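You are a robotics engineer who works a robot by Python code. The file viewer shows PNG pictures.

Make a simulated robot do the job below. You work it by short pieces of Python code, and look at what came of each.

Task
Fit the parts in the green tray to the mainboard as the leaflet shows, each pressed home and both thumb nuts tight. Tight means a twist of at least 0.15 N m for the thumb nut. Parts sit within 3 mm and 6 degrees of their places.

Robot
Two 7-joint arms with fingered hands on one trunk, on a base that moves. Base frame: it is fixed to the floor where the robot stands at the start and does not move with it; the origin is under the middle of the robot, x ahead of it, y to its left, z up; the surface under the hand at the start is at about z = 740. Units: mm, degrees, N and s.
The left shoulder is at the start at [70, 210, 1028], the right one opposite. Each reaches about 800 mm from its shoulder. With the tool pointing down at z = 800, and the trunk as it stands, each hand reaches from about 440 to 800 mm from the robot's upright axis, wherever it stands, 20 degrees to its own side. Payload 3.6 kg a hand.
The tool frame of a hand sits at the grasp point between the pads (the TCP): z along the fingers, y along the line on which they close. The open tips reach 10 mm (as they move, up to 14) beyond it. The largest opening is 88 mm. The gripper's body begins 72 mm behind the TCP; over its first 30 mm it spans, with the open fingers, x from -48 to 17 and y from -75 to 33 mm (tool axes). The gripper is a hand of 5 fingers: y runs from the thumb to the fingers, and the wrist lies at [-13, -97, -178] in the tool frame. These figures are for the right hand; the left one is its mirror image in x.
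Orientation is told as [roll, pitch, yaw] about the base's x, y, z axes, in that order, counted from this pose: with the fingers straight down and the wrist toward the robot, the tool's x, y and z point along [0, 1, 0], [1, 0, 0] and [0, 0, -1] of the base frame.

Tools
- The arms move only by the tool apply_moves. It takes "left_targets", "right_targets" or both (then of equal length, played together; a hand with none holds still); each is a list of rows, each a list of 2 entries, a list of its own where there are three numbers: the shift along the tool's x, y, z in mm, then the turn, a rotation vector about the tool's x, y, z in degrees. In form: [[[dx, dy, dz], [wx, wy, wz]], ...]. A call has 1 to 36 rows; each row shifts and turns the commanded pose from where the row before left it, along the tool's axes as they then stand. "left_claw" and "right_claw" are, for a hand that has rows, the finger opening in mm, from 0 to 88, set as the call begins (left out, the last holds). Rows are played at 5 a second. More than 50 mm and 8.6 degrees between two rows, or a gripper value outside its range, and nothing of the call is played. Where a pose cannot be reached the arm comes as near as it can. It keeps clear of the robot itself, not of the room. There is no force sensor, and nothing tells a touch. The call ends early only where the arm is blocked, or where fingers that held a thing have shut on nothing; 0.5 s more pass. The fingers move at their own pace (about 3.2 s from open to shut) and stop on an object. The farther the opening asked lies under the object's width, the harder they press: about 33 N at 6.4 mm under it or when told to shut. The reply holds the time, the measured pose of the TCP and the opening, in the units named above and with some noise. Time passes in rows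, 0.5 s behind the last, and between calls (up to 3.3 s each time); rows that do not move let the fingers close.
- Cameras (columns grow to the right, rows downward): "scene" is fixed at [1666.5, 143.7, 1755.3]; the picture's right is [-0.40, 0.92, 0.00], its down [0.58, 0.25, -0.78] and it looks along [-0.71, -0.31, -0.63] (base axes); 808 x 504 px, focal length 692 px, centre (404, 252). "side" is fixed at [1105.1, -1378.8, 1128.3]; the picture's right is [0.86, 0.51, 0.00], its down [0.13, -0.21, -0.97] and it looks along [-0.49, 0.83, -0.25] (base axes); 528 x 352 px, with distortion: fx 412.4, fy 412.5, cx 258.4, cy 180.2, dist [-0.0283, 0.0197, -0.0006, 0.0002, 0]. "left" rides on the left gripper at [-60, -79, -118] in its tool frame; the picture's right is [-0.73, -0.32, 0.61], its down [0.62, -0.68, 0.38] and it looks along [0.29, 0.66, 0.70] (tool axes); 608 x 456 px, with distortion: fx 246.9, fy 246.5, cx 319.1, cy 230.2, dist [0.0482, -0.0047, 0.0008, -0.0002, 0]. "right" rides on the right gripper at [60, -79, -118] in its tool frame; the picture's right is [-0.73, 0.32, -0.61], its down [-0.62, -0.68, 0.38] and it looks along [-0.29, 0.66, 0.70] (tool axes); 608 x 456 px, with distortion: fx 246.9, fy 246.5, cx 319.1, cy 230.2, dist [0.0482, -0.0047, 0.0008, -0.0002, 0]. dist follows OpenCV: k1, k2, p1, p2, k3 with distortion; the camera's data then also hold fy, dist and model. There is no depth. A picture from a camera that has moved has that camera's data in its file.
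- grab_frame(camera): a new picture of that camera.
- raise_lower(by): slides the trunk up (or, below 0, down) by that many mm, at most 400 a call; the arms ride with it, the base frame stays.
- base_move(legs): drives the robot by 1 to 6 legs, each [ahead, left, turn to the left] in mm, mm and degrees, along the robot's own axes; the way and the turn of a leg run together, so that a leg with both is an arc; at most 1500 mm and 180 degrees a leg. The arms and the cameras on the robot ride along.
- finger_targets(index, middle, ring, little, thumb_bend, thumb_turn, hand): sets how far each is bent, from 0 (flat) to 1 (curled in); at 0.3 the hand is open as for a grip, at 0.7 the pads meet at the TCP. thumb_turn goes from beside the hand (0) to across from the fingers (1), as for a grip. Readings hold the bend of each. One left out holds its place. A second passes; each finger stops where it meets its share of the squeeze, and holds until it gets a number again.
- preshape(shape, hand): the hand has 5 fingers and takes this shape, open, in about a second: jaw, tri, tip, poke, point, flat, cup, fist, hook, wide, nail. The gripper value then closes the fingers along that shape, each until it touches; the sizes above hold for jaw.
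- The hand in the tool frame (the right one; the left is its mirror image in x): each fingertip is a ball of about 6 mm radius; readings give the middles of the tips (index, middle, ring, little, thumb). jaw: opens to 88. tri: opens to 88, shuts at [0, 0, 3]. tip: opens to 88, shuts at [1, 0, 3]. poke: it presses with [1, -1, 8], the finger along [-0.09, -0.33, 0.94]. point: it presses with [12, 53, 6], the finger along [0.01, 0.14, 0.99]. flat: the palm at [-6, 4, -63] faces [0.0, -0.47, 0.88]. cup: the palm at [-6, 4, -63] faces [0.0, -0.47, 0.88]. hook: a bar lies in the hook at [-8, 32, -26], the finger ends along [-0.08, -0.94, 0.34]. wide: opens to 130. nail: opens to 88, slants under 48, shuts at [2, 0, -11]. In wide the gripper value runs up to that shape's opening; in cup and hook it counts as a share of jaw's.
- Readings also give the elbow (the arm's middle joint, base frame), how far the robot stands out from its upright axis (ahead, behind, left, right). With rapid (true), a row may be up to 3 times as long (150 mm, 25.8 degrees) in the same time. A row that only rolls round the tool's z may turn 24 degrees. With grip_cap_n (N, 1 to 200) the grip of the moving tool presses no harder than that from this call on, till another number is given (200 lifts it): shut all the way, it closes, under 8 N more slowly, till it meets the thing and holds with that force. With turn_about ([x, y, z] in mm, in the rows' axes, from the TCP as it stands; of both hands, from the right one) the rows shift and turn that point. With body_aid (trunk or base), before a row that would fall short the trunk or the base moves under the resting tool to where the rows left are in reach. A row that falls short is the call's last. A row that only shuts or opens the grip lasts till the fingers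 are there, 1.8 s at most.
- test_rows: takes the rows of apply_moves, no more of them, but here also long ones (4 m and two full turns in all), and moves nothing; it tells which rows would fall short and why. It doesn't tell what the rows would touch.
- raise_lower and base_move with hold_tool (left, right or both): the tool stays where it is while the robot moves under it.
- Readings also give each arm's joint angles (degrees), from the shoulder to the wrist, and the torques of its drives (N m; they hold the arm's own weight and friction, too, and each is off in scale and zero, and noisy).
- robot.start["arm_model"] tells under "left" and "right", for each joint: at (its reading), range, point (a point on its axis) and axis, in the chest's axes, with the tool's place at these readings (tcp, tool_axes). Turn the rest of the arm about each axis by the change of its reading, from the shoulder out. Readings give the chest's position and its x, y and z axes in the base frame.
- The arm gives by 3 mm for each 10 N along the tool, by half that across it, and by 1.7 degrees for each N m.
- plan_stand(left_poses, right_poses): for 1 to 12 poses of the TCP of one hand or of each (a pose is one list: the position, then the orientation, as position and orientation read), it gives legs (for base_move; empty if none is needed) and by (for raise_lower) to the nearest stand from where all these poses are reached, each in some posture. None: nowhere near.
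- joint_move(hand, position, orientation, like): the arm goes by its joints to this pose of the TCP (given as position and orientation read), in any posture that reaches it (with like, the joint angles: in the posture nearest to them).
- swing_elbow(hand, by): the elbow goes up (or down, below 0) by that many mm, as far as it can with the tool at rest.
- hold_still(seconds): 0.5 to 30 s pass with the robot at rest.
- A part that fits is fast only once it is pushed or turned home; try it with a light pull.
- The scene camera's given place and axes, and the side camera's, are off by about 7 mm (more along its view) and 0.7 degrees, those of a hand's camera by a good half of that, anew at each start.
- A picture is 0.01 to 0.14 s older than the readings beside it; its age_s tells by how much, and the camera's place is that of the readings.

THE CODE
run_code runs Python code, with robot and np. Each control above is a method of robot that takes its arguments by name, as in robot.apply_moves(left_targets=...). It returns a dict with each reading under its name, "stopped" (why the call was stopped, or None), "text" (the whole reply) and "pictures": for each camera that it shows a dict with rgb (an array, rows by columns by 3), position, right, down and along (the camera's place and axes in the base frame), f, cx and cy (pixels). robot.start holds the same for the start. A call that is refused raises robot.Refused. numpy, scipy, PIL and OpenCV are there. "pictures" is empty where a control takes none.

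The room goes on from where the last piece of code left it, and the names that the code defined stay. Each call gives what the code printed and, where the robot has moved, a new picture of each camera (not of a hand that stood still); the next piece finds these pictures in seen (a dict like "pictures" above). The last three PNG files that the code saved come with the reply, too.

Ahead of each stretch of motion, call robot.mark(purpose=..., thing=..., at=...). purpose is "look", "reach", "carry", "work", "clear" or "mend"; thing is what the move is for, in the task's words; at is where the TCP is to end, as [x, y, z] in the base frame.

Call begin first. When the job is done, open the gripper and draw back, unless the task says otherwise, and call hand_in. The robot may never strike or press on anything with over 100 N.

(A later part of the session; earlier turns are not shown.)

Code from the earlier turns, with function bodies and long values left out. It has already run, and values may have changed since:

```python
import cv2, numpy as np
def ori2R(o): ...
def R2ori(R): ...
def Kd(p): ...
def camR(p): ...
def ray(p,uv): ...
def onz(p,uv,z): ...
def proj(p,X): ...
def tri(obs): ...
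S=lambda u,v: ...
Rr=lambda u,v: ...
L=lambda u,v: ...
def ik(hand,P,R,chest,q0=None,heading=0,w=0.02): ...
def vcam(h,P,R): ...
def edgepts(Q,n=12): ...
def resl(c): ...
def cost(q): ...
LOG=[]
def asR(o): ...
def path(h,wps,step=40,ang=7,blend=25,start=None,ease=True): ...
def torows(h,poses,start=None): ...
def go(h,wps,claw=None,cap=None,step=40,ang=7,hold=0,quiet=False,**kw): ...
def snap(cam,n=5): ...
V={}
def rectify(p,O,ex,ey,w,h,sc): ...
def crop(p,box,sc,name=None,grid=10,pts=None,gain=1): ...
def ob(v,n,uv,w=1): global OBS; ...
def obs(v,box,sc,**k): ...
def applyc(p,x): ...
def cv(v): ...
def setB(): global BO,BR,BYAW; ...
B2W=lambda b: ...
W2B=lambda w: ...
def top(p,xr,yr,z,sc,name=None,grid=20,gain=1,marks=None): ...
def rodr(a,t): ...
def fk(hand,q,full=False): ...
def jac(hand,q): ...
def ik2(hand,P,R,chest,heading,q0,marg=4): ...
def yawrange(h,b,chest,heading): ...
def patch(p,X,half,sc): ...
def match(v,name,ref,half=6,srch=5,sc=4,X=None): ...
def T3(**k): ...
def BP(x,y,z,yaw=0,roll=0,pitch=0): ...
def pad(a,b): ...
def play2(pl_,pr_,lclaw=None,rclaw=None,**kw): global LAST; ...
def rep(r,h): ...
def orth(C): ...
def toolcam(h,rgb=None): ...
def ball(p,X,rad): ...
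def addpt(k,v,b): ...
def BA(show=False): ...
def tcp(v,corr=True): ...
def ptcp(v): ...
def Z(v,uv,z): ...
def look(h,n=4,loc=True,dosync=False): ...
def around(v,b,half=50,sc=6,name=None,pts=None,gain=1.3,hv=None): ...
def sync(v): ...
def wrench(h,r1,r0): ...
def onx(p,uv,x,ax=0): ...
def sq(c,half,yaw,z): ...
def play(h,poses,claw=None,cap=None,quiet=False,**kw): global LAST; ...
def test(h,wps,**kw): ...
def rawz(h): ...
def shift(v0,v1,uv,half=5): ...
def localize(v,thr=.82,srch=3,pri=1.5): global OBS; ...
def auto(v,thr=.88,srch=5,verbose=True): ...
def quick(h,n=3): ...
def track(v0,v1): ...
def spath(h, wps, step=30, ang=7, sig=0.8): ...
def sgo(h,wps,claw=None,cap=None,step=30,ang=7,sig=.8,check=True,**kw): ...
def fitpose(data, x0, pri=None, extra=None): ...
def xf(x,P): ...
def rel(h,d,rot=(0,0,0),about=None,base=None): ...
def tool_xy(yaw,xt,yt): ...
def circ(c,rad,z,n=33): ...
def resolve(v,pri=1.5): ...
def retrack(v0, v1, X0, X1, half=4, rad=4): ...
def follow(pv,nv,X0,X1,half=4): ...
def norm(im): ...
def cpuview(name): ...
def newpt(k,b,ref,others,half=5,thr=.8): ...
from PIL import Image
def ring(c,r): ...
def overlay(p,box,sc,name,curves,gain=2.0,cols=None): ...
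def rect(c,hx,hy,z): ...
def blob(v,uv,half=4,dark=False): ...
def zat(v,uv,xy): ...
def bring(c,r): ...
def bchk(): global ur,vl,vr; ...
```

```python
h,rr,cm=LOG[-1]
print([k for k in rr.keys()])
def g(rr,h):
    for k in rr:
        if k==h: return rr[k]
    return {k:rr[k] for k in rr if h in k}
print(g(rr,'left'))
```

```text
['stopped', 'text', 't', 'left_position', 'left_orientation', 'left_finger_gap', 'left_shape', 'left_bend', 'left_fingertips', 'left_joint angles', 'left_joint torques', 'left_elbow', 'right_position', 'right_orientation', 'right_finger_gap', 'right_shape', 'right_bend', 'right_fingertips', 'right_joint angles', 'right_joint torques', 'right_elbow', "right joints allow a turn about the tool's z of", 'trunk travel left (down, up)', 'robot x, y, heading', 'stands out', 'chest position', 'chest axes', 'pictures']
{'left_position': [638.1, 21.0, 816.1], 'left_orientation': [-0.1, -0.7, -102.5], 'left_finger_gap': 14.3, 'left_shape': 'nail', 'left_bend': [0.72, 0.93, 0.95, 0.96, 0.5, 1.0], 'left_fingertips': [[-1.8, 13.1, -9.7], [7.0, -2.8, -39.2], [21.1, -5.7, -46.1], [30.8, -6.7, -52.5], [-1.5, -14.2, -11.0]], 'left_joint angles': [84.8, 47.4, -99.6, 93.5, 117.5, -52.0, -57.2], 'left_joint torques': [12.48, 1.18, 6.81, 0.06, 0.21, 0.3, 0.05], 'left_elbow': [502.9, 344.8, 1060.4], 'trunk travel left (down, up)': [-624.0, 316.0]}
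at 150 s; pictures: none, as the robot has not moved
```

```python
for i,(h,rr,cm) in enumerate(LOG):
    if h!='left': continue
    c=W2B(cm[0]); a=W2B(np.array(rr['left_position']))
    if np.hypot(c[0]-15,c[1])<45 or np.hypot(c[0]+17,c[1]+88)<20:
        print(i,rr['t'],rr['left_shape'],'cmd',c.round(1),'act',a.round(1),'gap',rr['left_finger_gap'],'tau',rr['left_joint torques'][:4], [np.round(t,1).tolist() for t in (rr['left_fingertips'][0],rr['left_fingertips'][4])])
for v in V:
    if v.startswith('left') and 44<=int(v[4:])<=92:
        print(v, W2B(tcp(v)[0]).round(2), V[v]['rd'].get('t'))
```

```text
15 36.8 tri cmd [ 16.7   0.6 792. ] act [ 42.7  15.  807.8] gap 15.1 tau [11.43, 0.1, 6.62, 0.21] [[-7.1, 13.5, 3.3], [-0.1, -13.8, 2.4]]
26 61.1 nail cmd [ 15.7   0.5 773. ] act [119.8  70.3 797.6] gap 10.9 tau [13.22, -0.61, 6.55, -1.2] [[-2.6, 9.1, -9.7], [-2.0, -14.0, -12.0]]
32 78.5 nail cmd [ 14.2   0.5 773. ] act [ 12.6   2.2 772.3] gap 23.8 tau [14.05, 1.95, 4.08, -2.2] [[-1.4, 18.3, -10.4], [-2.6, -19.2, -10.7]]
33 79.1 nail cmd [ 14.1  -2.1 772.6] act [ 12.9  -1.  772.4] gap 23.8 tau [13.31, 1.03, 4.22, -2.56] [[-1.4, 18.3, -10.4], [-2.6, -19.2, -10.7]]
34 80.3 nail cmd [ 13.5  -2.2 766.2] act [ 13.1  -1.2 766.9] gap 23.8 tau [13.19, 0.81, 3.98, -2.66] [[-1.4, 18.3, -10.4], [-2.6, -19.2, -10.7]]
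35 81.0 nail cmd [ 14.1  -2.  763. ] act [ 13.5  -0.6 764.5] gap 24.5 tau [12.61, 1.0, 4.16, -2.6] [[-1.4, 18.3, -10.4], [-2.6, -19.2, -10.7]]
36 82.1 nail cmd [ 14.1  -2.  754.5] act [ 13.9  -2.  761.6] gap 26.7 tau [7.89, 0.05, 2.5, -0.8] [[-1.7, 18.7, -12.0], [-0.6, -17.8, -12.4]]
37 83.2 nail cmd [ 14.1  -2.  765.3] act [ 14.   -0.4 766.5] gap 24.2 tau [13.75, 1.51, 4.27, -2.63] [[-2.7, 17.8, -10.8], [-0.8, -18.8, -11.4]]
38 83.9 nail cmd [ 14.3  -2.2 761.8] act [ 12.   -1.7 764.2] gap 24.2 tau [12.53, 0.94, 3.76, -2.57] [[-2.7, 17.8, -10.8], [-0.8, -18.8, -11.4]]
39 85.3 nail cmd [ 14.3  -2.2 769.3] act [ 14.7  -1.4 768.8] gap 28.1 tau [13.77, 1.47, 4.15, -2.48] [[-1.5, 20.1, -10.6], [-0.8, -21.3, -11.5]]
40 86.8 nail cmd [ 14.3  -2.2 769.3] act [ 14.7  -1.3 768.7] gap 12.0 tau [13.55, 1.53, 4.16, -2.41] [[-1.9, 11.6, -10.4], [-2.2, -12.7, -11.4]]
41 88.2 nail cmd [ 14.3  -2.2 757.3] act [ 12.8  -2.4 763.2] gap 14.3 tau [7.97, 0.41, 2.9, -0.84] [[-3.3, 12.0, -11.8], [-1.5, -11.7, -11.9]]
42 90.4 nail cmd [ 50.2  18.4 815. ] act [ 48.2  19.3 814.9] gap 25.2 tau [13.77, 1.97, 4.32, -2.51] [[-1.4, 19.0, -9.7], [-1.7, -18.1, -12.5]]
47 105.5 nail cmd [-18.  -85.6 773. ] act [-18.9 -85.4 775.7] gap 16.9 tau [12.43, 1.04, 6.77, 0.16] [[-2.0, 13.7, -11.2], [-2.1, -13.7, -11.9]]
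48 106.4 nail cmd [-16.6 -87.8 761.5] act [-16.7 -88.3 764.1] gap 16.9 tau [12.38, 1.01, 6.28, 0.63] [[-2.0, 13.7, -11.2], [-2.1, -13.7, -11.9]]
49 107.4 nail cmd [-16.8 -87.2 757.3] act [-17.1 -87.2 761.6] gap 17.4 tau [10.09, 0.03, 4.34, 0.25] [[-2.0, 13.7, -11.2], [-2.1, -13.7, -11.9]]
50 109.0 nail cmd [-16.8 -87.2 764.3] act [-19.5 -87.6 765.5] gap 20.5 tau [12.75, 0.71, 6.61, 0.19] [[-2.0, 15.7, -10.1], [-0.3, -17.3, -11.3]]
51 110.4 nail cmd [-16.8 -87.2 764.3] act [-19.5 -87.5 765.4] gap 2.1 tau [12.68, 0.54, 6.67, 0.24] [[-2.7, 5.1, -12.0], [-1.8, -6.1, -12.7]]
52 111.8 nail cmd [-16.8 -87.5 752.8] act [-17.  -90.5 758.9] gap 5.3 tau [8.97, 2.16, 1.26, -1.08] [[-3.9, 5.5, -13.9], [-1.8, -4.3, -14.9]]
53 113.5 nail cmd [-16.8 -87.5 776.8] act [-18.2 -89.2 777.3] gap 3.4 tau [12.38, 0.39, 6.81, 0.01] [[-2.3, 7.1, -11.5], [-1.7, -9.0, -12.5]]
54 116.3 nail cmd [ 16.4   0.9 772. ] act [ 15.8   1.3 771.6] gap 28.0 tau [12.45, 1.18, 6.65, 0.24] [[-1.0, 20.0, -9.7], [-1.5, -20.0, -11.7]]
55 117.6 nail cmd [ 16.4   0.7 762.6] act [ 16.6  -0.5 763.8] gap 28.2 tau [12.91, 0.44, 6.17, 0.55] [[-1.6, 20.1, -10.9], [-1.5, -20.0, -11.7]]
56 118.6 nail cmd [ 16.1   0.7 761.1] act [ 16.8  -0.3 763.6] gap 25.0 tau [11.48, 1.05, 5.59, -0.13] [[-1.9, 18.4, -11.0], [-2.3, -19.1, -11.7]]
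57 119.6 nail cmd [ 16.1   0.7 764.9] act [ 15.9   0.6 765.9] gap 24.6 tau [13.01, 1.63, 6.47, 0.55] [[-2.1, 17.8, -10.1], [-2.3, -19.1, -11.7]]
58 120.8 nail cmd [ 16.1   0.7 774.9] act [ 15.    0.6 775.5] gap 24.6 tau [13.05, 1.41, 6.86, 0.52] [[-2.1, 17.8, -10.1], [-2.3, -19.1, -11.7]]
59 122.1 nail cmd [ 17.3  -0.  764.6] act [ 16.7  -1.  765.5] gap 24.5 tau [12.26, 0.01, 6.52, 1.01] [[-2.0, 17.2, -11.4], [-2.3, -19.1, -11.7]]
60 122.9 nail cmd [ 15.7  -0.  764.3] act [ 17.3   0.1 764.7] gap 24.5 tau [12.32, 0.54, 6.83, 0.01] [[-2.0, 17.2, -11.4], [-2.3, -19.0, -10.9]]
61 124.5 nail cmd [ 15.7  -0.  768.8] act [ 16.3  -0.8 770.2] gap 28.1 tau [12.69, 1.17, 6.62, 0.29] [[-1.6, 20.5, -9.6], [-2.0, -21.2, -11.0]]
62 127.1 nail cmd [ 16.   -0.  757.8] act [ 15.7  -0.8 764.5] gap 14.2 tau [8.35, 0.66, 3.1, -1.09] [[-2.2, 11.8, -12.2], [-1.3, -12.6, -12.4]]
Traceback (most recent call last):
  File "code109", line 8, in <module>
    print(v, W2B(tcp(v)[0]).round(2), V[v]['rd'].get('t'))
                                      ^^^^^^^^^^^^^^
AttributeError: 'list' object has no attribute 'get'
at 150 s; pictures: none, as the robot has not moved
```

```python
for a,b in [(36,34),(41,40),(52,51),(62,61)]:
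    wrench('left',LOG[a][1],LOG[b][1])
def camat(h,pose):
    tc=toolcam(h); p,R=pose
    q=dict(tc); q['position']=p+R@np.array(tc['position'])
    for k in ['right','down','along']: q[k]=R@np.array(tc[k])
    return q
for pose in [BP(169.5,84.3,800,-75),BP(150,84.3,810,-90),BP(120,80,815,-90)]:
    c=camat('left',pose)
    print([proj(c,B2W(np.array(b))).round(0).tolist() for b in [(15,52,780),(15,-52,780),(168,-7,747),(168,-111,747),(15,0,790)]])
    print(test('left',[pose]))
```

```text
wrench on tool (tool axes) [ -3.08  -2.66 -13.48  -1.14   0.81  -0.5 ] | vertical only: F -15.8 at x,y 15.4 27.1
wrench on tool (tool axes) [ -1.13   0.24 -14.15  -0.32   0.3   -0.19] | vertical only: F -14.5 at x,y 5.6 22.0
wrench on tool (tool axes) [  0.87   3.79 -11.29  -0.1   -0.37   0.19] | vertical only: F -12.4 at x,y -13.5 52.2
wrench on tool (tool axes) [ -4.59  -2.01 -12.11  -0.21   0.69  -0.43] | vertical only: F -10.5 at x,y -13.0 0.3
[[635.0, 95.0], [502.0, 8.0], [341.0, 201.0], [326.0, 133.0], [555.0, 23.0]]
5 every row is in reach
True
[[500.0, 117.0], [403.0, 69.0], [313.0, 230.0], [289.0, 175.0], [438.0, 77.0]]
5 every row is in reach
True
[[458.0, 162.0], [379.0, 103.0], [297.0, 252.0], [277.0, 194.0], [407.0, 118.0]]
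4 every row is in reach
True
at 150 s; pictures: scene, side
```

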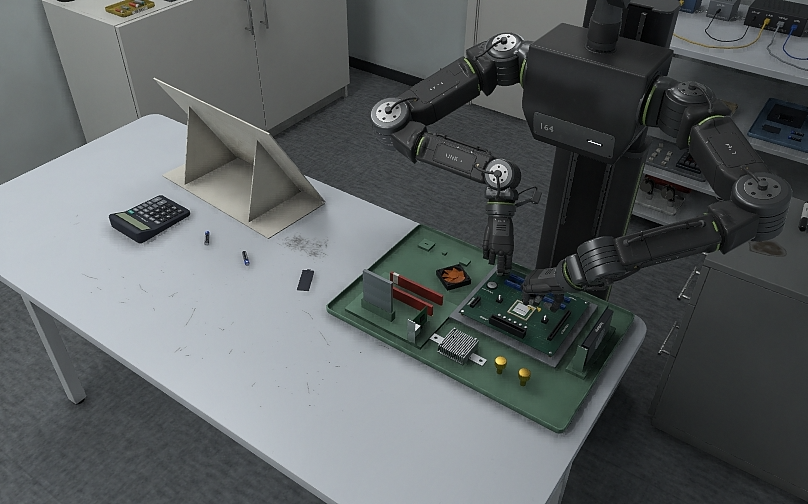

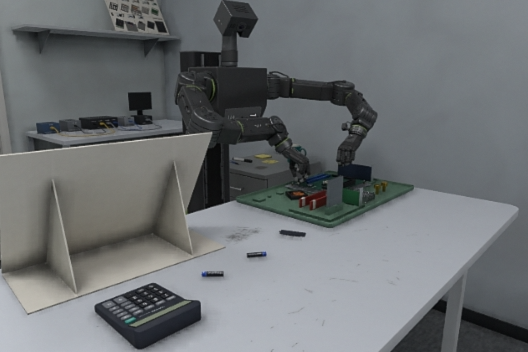

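```python
robot.mark(purpose='clear',thing='beeper',at=B2W(np.array([-62.5,-90.3,800])).tolist())
r=play('right',[rel('right',(0,0,-1.0)),rel('right',(0,0,-1.0)),rel('right',(0,0,-1.0)),rel('right',(0,0,-1.0))],claw=18)
if r['right_finger_gap']>14:
    r=play('right',[rel('right',(0,0,5)),rel('right',(0,0,14)),rel('right',(2,0,24))])
    robot.mark(purpose='work',thing='coin cell',at=B2W(np.array([-19.5,-88.6,778])).tolist())
    r=play('right',[BP(-54,-90,803,30),BP(-42,-89.5,803,30),BP(-30,-89,800,30),BP(-22,-89,794,30),BP(-20,-88.8,788,30),BP(-20,-88.8,784,30)],claw=0,cap=16)
vr=look('right'); vl=look('left'); rfree=r
around(vr,(-35,-88,770),60,8,'a.png',pts=[(-18.9,-88.1,767.2)],gain=1.8)
around(vl,(-35,-88,775),50,10,'b.png',pts=[(-18.9,-88.1,767.2)],gain=1.8)
```

```text
right t 151.7 stop None B [-62.75 -90.18 778.3 ] ori [ 0.2  -0.1  30.23] gap 18.1 | cmd [-63.7 -90.9 776.8] [ 0.  0. 30.]
   q [67.9, 33.5, -95.1, 126.5, 30.1, -72.3, 70.2] tau [10.57, 0.19, 5.03, 2.98, -0.31, 0.24, 0.09] chest [122.5, 3.9, 1087.7] 
   tips [[7.4, 14.3, 2.9], [-6.9, 15.1, 3.3], [-19.8, -4.9, -50.8], [-31.3, -6.9, -55.5], [-0.2, -15.5, 3.0]]
right t 152.9 stop None B [-61.6  -89.82 801.3 ] ori [ 0.2  -0.1  30.23] gap 16.7 | cmd [-61.7 -90.9 800.8] [ 0.  0. 30.]
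   q [72.8, 33.5, -95.7, 128.1, 34.2, -72.9, 71.6] tau [11.26, 0.62, 4.93, 2.9, -0.25, 0.24, 0.12] chest [122.3, 4.6, 1089.2] 
   tips [[7.1, 15.4, 3.5], [-7.6, 14.7, 3.8], [-21.0, -6.0, -45.9], [-30.1, -7.5, -51.9], [-0.2, -15.5, 3.0]]
right t 154.6 stop None B [-19.07 -89.13 785.9 ] ori [ 0.2  -0.1  30.23] gap 0.0 | cmd [-20.  -88.8 784. ] [ 0.  0. 30.]
   q [72.0, 32.2, -95.0, 118.7, 35.9, -66.5, 66.2] tau [11.2, 0.56, 5.39, 2.67, -0.34, 0.24, 0.11] chest [122.4, 4.5, 1089.2] 
   tips [[7.6, 2.0, 3.6], [-8.2, 4.7, 2.9], [-21.0, -4.7, -51.8], [-30.1, -5.9, -55.9], [0.0, -3.2, 1.4]]
right119 n 25 rms 0.19 corr [-0.08  0.15  1.88 -0.06  0.09 -0.04]
right119 raw [-19.87 -87.77 786.6 ] [ 0.24 -0.11 30.28] minus cmd [0.13 1.03 2.6 ]
right119 vis [-18.51 -87.96 785.31] [ 0.13 -0.11 30.24] minus cmd [1.49 0.84 1.31]
left120 n 34 rms 0.23 corr [ 0.11 -0.19 -0.39 -0.04  0.05  0.04]
left120 raw [ 36.41  42.47 814.9 ] [ -0.18  -0.78 -90.16] minus cmd [ 1.41  0.47 -0.1 ]
left120 vis [ 36.08  42.76 815.07] [ -0.18  -0.7  -90.18] minus cmd [1.08 0.76 0.07]
right119 box (np.float64(213.0), np.float64(230.0)) scale 8
left120 box (np.float64(304.0), np.float64(87.0)) scale 10
at 155 s; pictures: scene, right, side, a.png, b.png
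```

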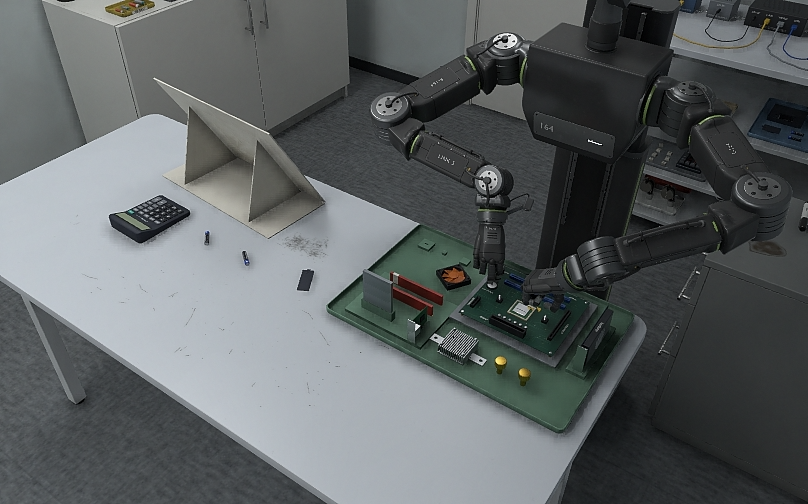

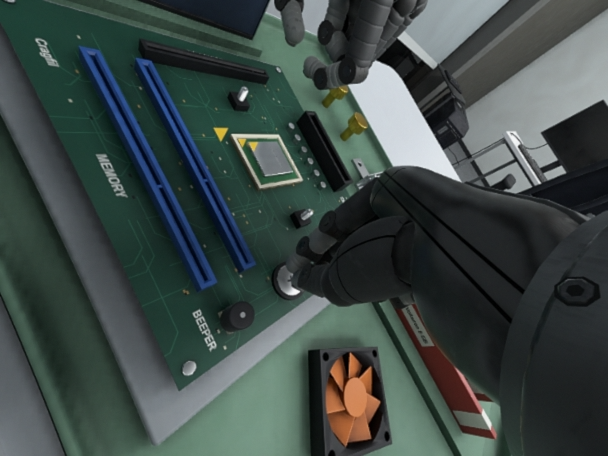

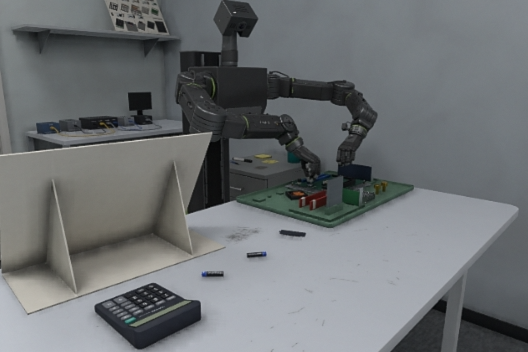

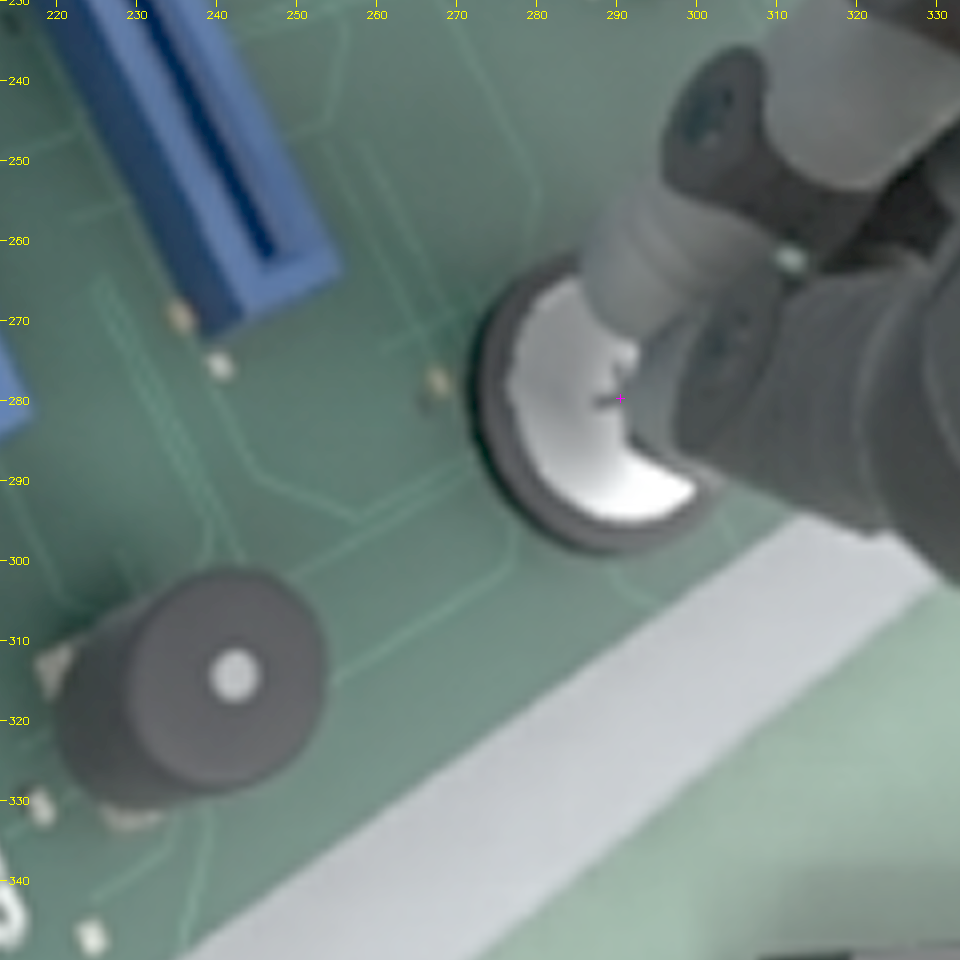

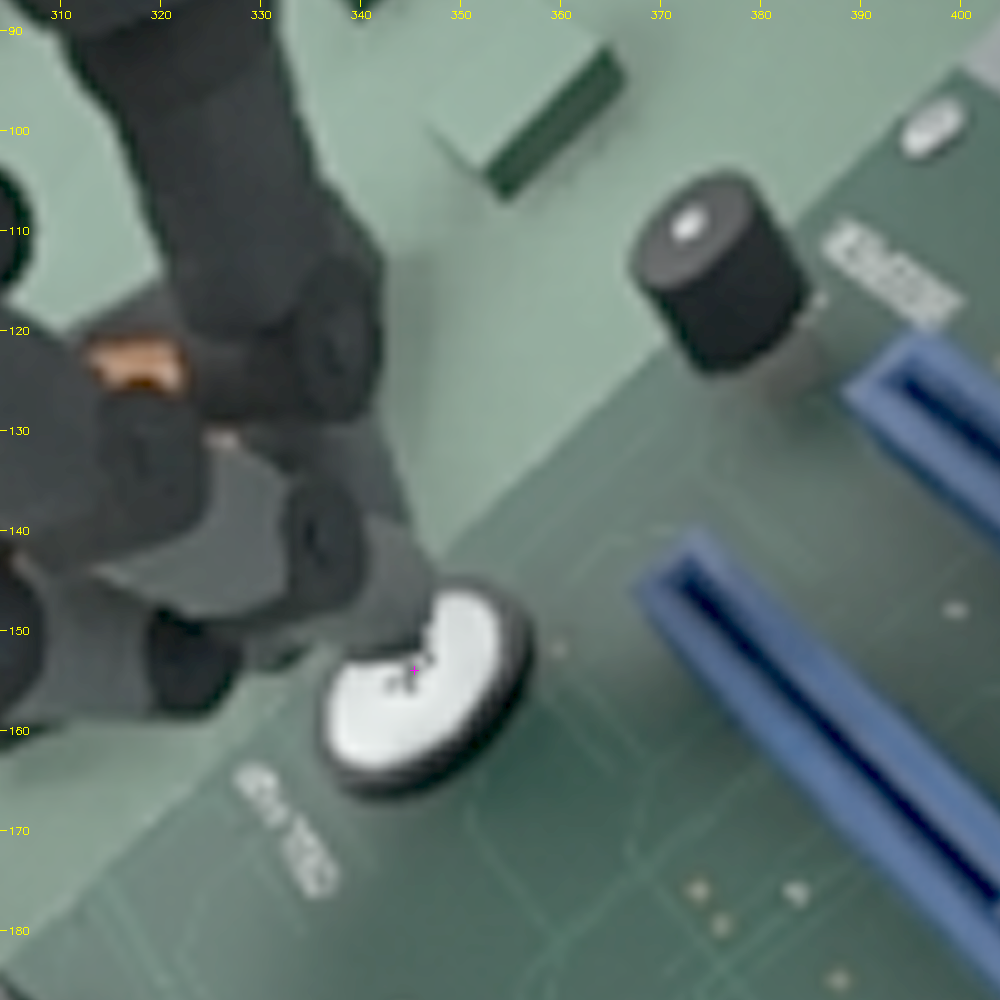

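```python
r=play('right',[BP(-20.3,-88.9,z,30) for z in (780,777,774,771,768,765.5)])
vr2=look('right'); wrench('right',r,rfree)
around(vr2,(-19,-88,770),40,12,'a.png',pts=[(-18.9,-88.1,767.2)],gain=1.8)
for v in V:
    if v[0] in 'lr' :
        try:
            c=cv(v); X=B2W(np.array([168,-59,755.])); uv=proj(c,X); d=np.linalg.norm(X-c['position'])
            if 20<uv[0]<590 and 20<uv[1]<440 and d<330: print(v,uv.round(0),round(d),W2B(c['position']).round(0))
        except Exception as e: pass
```

```text
right t 156.5 stop None B [-19.34 -86.94 775.6 ] ori [ 0.3  -0.8  30.03] gap 0.0 | cmd [-20.3 -88.9 765.5] [ 0.  0. 30.]
   q [70.3, 32.1, -95.3, 117.6, 33.6, -65.3, 66.4] tau [2.79, 1.51, -2.68, 0.79, 1.72, -1.19, -0.17] chest [120.4, 3.9, 1089.3] 
   tips [[6.8, -0.3, 3.2], [-8.4, 0.5, 1.3], [-21.3, -3.9, -54.8], [-30.8, -4.8, -58.0], [1.4, 2.4, 1.4]]
right121 n 24 rms 0.24 corr [-0.38  1.11  0.9   0.01  0.18 -0.08]
right121 raw [-18.46 -86.35 775.98] [ 0.44 -0.71 30.2 ] minus cmd [ 1.84  2.55 10.48]
right121 vis [-18.02 -87.29 774.99] [ 0.27 -0.8  30.2 ] minus cmd [2.28 1.61 9.49]
wrench on tool (tool axes) [ -1.85   1.78 -19.21  -0.59   0.53  -0.19] | vertical only: F -19.2 at x,y 10.7 47.3
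right121 box (np.float64(262.0), np.float64(236.0)) scale 12
left3 [354.  27.] 291 [ 30. 174. 862.]
left11 [356.  34.] 293 [ 30. 173. 867.]
left12 [355.  29.] 293 [ 29. 175. 864.]
left13 [355.  30.] 293 [ 29. 174. 864.]
left14 [368.  43.] 281 [ 42. 163. 874.]
left17 [377.  52.] 272 [ 50. 153. 878.]
left19 [345. 153.] 267 [-42. -33. 918.]
left26 [351.  52.] 272 [ 63. 166. 866.]
left27 [338.  37.] 265 [ 60. 163. 850.]
left28 [336.  38.] 265 [ 59. 164. 849.]
left29 [347.  56.] 272 [ 59. 165. 866.]
left31 [359. 142.] 247 [ 22.  70. 906.]
left59 [377.  75.] 217 [116. 122. 863.]
left60 [367.  61.] 210 [116. 121. 849.]
left61 [367.  60.] 210 [116. 121. 849.]
left62 [375.  72.] 215 [116. 122. 860.]
left76 [189. 320.] 283 [-46.  77. 881.]
left77 [183. 319.] 279 [-45.  77. 872.]
left79 [183. 319.] 279 [-45.  77. 872.]
left81 [186. 320.] 280 [-45.  77. 875.]
left83 [195. 321.] 285 [-46.  78. 885.]
left86 [187. 320.] 279 [-44.  77. 875.]
left88 [185. 320.] 280 [-45.  77. 875.]
left90 [189. 321.] 282 [-46.  77. 879.]
left92 [239. 284.] 313 [-25. 120. 925.]
left95 [239. 284.] 313 [-25. 120. 924.]
left97 [239. 284.] 313 [-25. 120. 924.]
left100 [239. 284.] 314 [-25. 120. 925.]
left104 [239. 284.] 314 [-26. 120. 925.]
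left106 [239. 284.] 314 [-25. 120. 925.]
left108 [239. 284.] 313 [-26. 120. 925.]
left110 [239. 284.] 314 [-26. 120. 925.]
left112 [239. 284.] 314 [-25. 120. 925.]
left114 [239. 284.] 314 [-25. 120. 925.]
right119 [384. 197.] 318 [-113.  -80.  902.]
left120 [239. 284.] 314 [-25. 120. 925.]
right121 [390. 194.] 314 [-114.  -81.  891.]
at 157 s; pictures: scene, right, side, a.png
```

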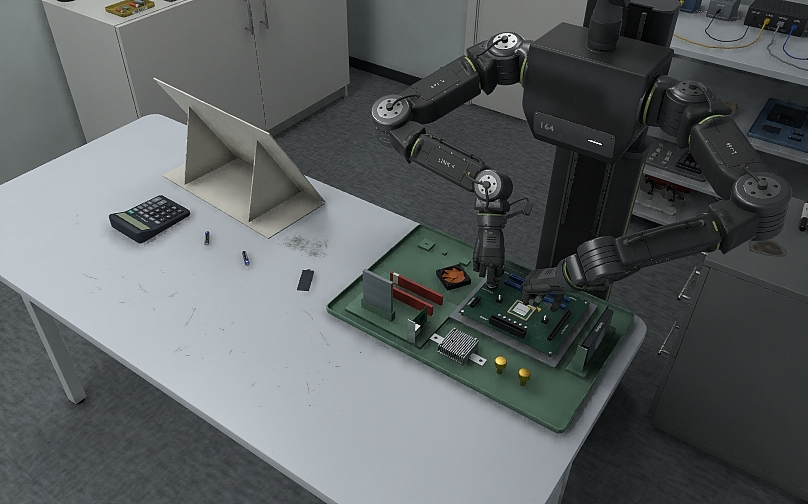

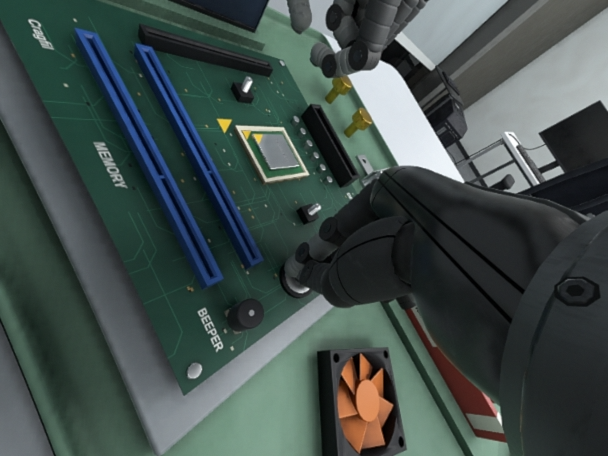

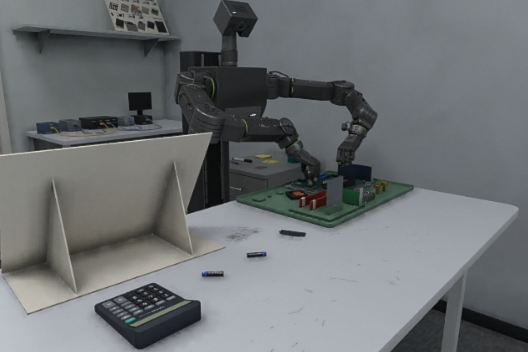

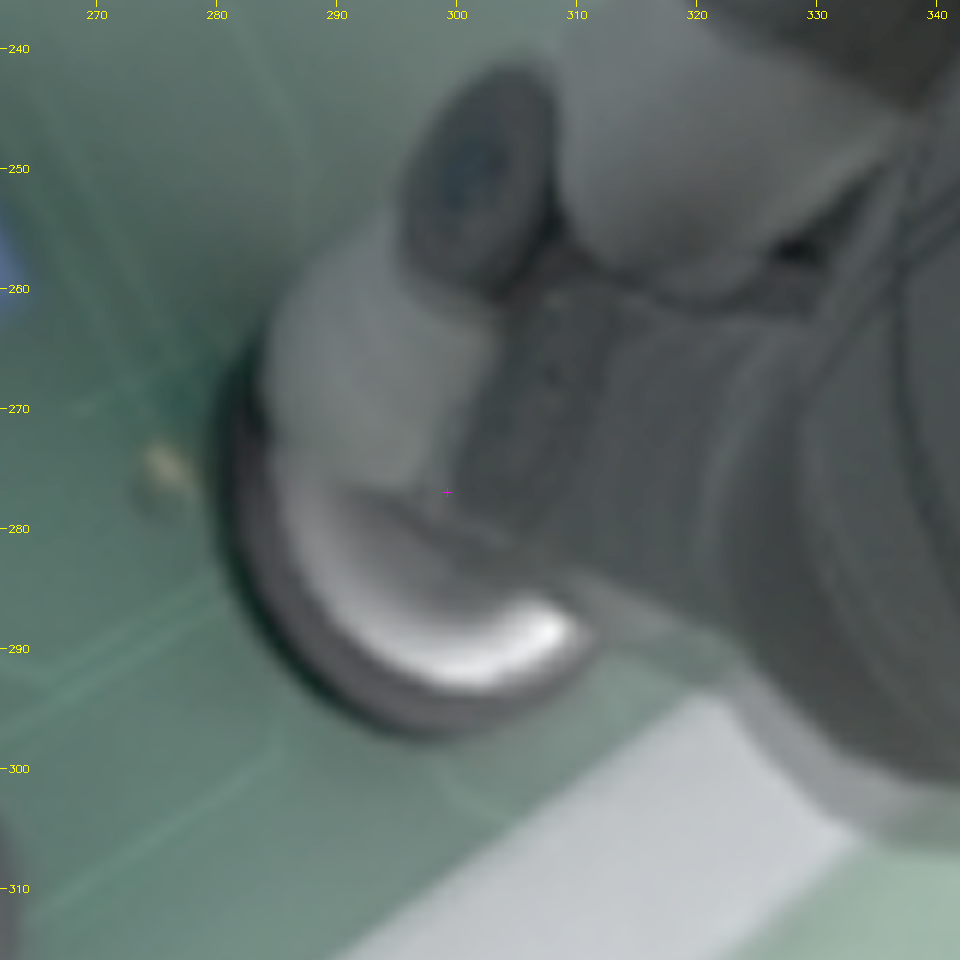

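```python
sync(vl)
robot.mark(purpose='work',thing='processor',at=B2W(np.array([15,0,779])).tolist())
pl=spath('left',[BP(140,84,812,-90)],step=25)
pr=[BP(-20.3,-88.9,773,30),BP(-20.3,-88.9,784,30),BP(-19,-86,796,28),BP(-15,-76,804,25),BP(-8,-58,807,21),BP(0,-36,807,17),BP(8,-16,803,13),BP(12.5,-4,797,11),BP(13.7,-0.9,790,10),BP(13.7,-0.9,786,10)]
print(len(pl),len(pr))
pl=pl+[pl[-1]]*(len(pr)-len(pl))
r=play2(pl,pr)
vr=look('right'); vl=look('left'); rfree=r
around(vr,(15,0,770),50,10,'a.png',pts=[(15,0,769.2)],gain=1.5)
Image.fromarray(V[vl]['rgb']).resize((1216,912),Image.LANCZOS).save('l.png')
```

```text
6 10
left t 160.6 stop None B [138.81  83.05 811.  ] ori [ -0.1   -0.1  -89.67] gap 14.3 | cmd [140.  84. 812.] [  0.   0. -90.]
   q [82.1, 33.5, -94.6, 56.5, 126.1, -66.7, -77.2] tau [14.85, 0.56, 5.95, -0.42, 0.32, 0.13, 0.0] chest [122.4, 5.2, 1086.5] 
   tips [[-1.8, 13.1, -9.7], [7.0, -2.8, -39.2], [21.1, -5.7, -46.1], [30.8, -6.7, -52.5], [-1.5, -14.2, -11.0]]
right t 160.6 stop None B [ 13.55   1.42 788.6 ] ori [ 0.2  -0.4  10.33] gap 0.0 | cmd [ 13.7  -0.9 786. ] [ 0.  0. 10.]
   q [86.1, 7.3, -107.9, 100.1, 43.3, -72.4, 96.2] tau [13.1, -0.18, 5.58, 1.17, -0.35, -0.01, 0.09] chest [122.4, 5.2, 1086.5] 
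   tips [[11.7, 2.5, 4.0], [-8.6, -2.3, -0.4], [-20.9, -4.8, -51.2], [-31.4, -6.1, -56.1], [1.2, 3.1, -3.0]]
right122 n 24 rms 0.17 corr [-0.08 -0.16  2.09  0.04  0.02  0.08]
right122 raw [ 13.16   0.14 789.1 ] [ 0.25 -0.27 10.44] minus cmd [-0.54  1.04  3.1 ]
right122 vis [ 14.76   0.05 787.7 ] [ 0.31 -0.33 10.4 ] minus cmd [1.06 0.95 1.7 ]
left123 n 24 rms 0.22 corr [-0.52  1.26  0.56  0.08  0.06  0.11]
left123 raw [137.77  83.36 811.51] [ -0.17  -0.07 -89.63] minus cmd [-2.23 -0.64 -0.49]
left123 vis [138.91  83.56 810.94] [ -0.16  -0.06 -89.78] minus cmd [-1.09 -0.44 -1.06]
right122 box (np.float64(241.0), np.float64(229.0)) scale 10
at 161 s; pictures: scene, right, left, side, a.png, l.png
```

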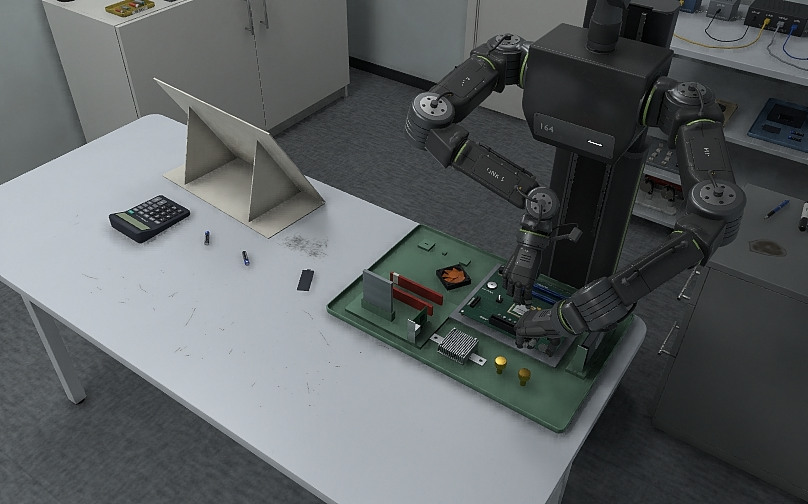

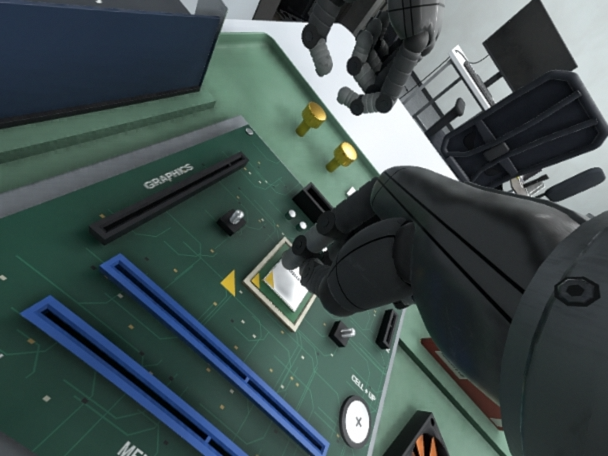

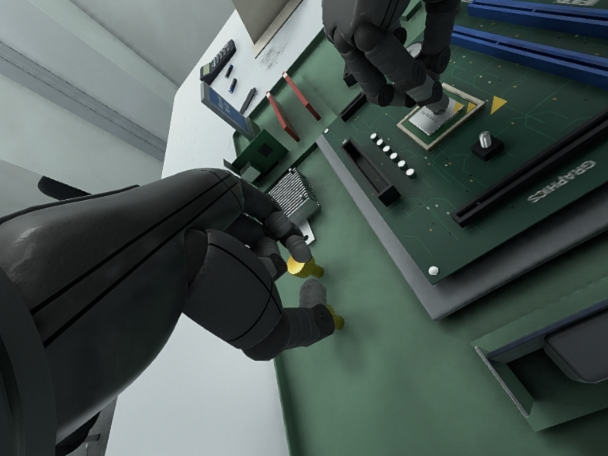

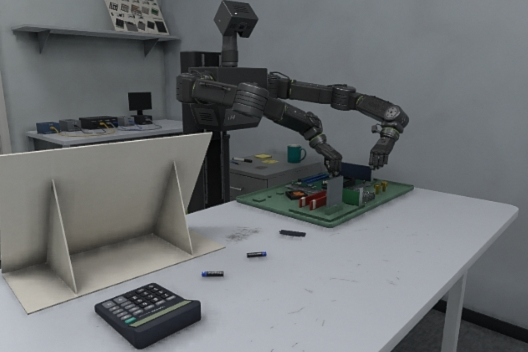

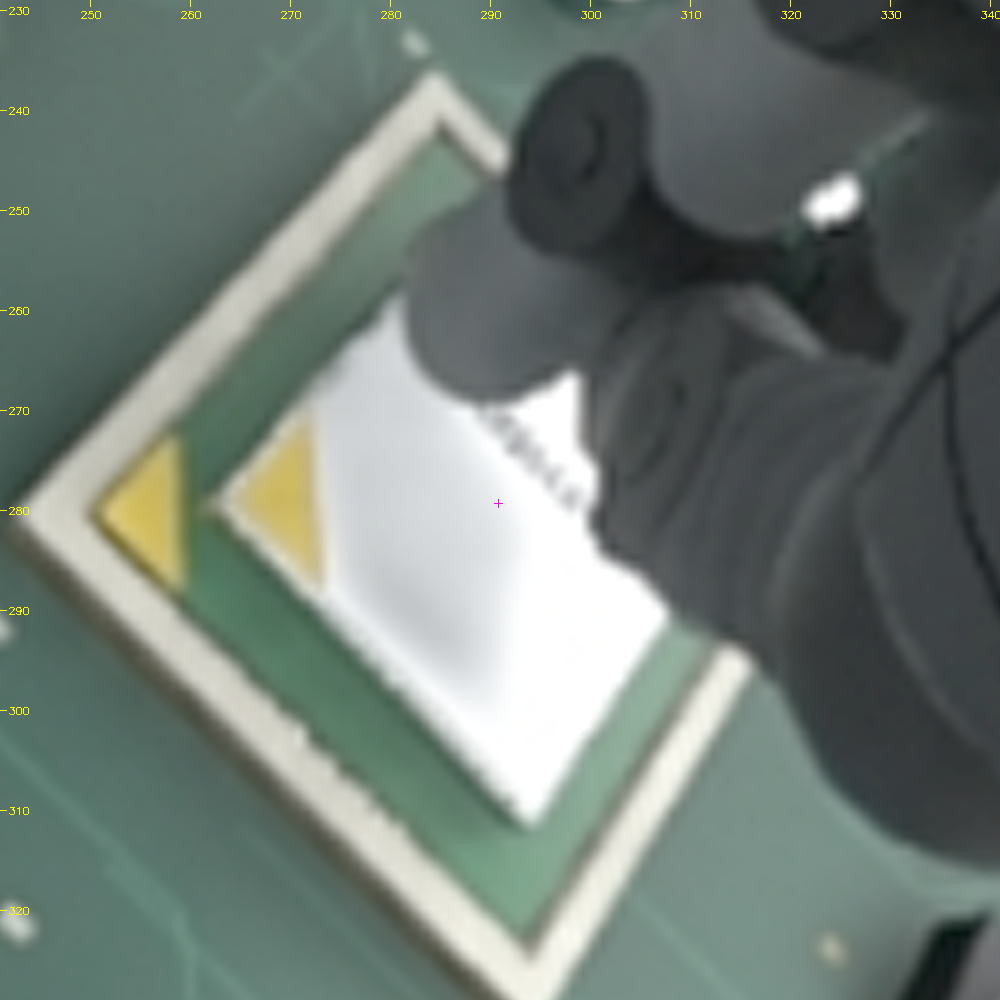

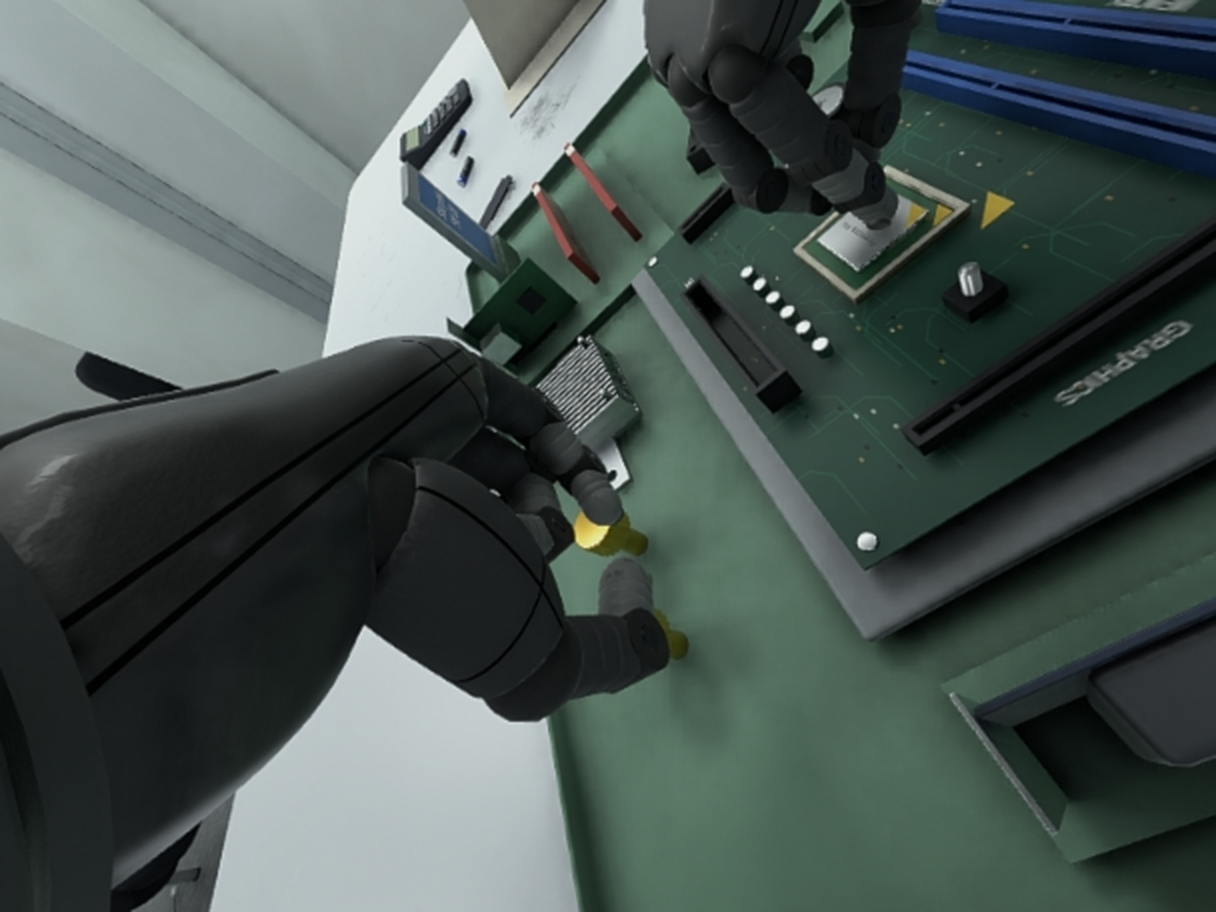

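```python
r=play('right',[BP(13.7,-1.2,z,10) for z in (785,784,783,782,780.5,778,775,772,769,767)],claw=4)
vr2=look('right'); wrench('right',r,rfree); vl2=look('left')
around(vr2,(15,0,770),50,10,'a.png',pts=[(15,0,769.2)],gain=1.5)
around('left59',(168,-59,755),70,7,'b.png',gain=1.5)
around('left19',(168,-59,755),70,7,'c.png',gain=1.5)
```

```text
right t 163.0 stop None B [ 13.06   0.4  779.5 ] ori [ 0.4  -0.3  10.43] gap 5.2 | cmd [ 13.7  -1.2 767. ] [ 0.  0. 10.]
   q [84.6, 7.0, -108.3, 98.7, 42.1, -71.4, 96.0] tau [3.9, 1.13, -1.64, -0.57, 1.24, 0.06, -0.1] chest [119.6, 3.7, 1087.5] 
   tips [[7.3, 8.5, 2.4], [-6.7, 8.5, 3.2], [-21.3, -5.9, -46.6], [-30.5, -6.7, -51.0], [-1.2, -7.3, 2.4]]
right124 n 23 rms 0.21 corr [-0.56  0.83  0.85 -0.   -0.    0.04]
right124 raw [ 13.76   1.27 780.18] [ 0.55 -0.4  10.57] minus cmd [ 0.06  2.47 13.18]
right124 vis [ 13.64   0.9  778.92] [ 0.57 -0.41 10.53] minus cmd [-0.06  2.1  11.92]
wrench on tool (tool axes) [ -1.76  -5.77 -24.04  -0.44   0.21  -0.01] | vertical only: F -22.7 at x,y -2.1 -21.6
left125 n 24 rms 0.24 corr [-1.09 -0.28 -0.04 -0.01  0.   -0.05]
left125 raw [136.57  83.27 811.21] [ -0.02  -0.02 -89.84] minus cmd [-3.43 -0.73 -0.79]
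left125 vis [137.18  82.8  811.98] [ -0.04  -0.02 -89.8 ] minus cmd [-2.82 -1.2  -0.02]
right124 box (np.float64(251.0), np.float64(225.0)) scale 10
left59 box (np.float64(307.0), np.float64(5.0)) scale 7
left19 box (np.float64(275.0), np.float64(83.0)) scale 7
at 163 s; pictures: scene, right, side, a.png, b.png, c.png
```

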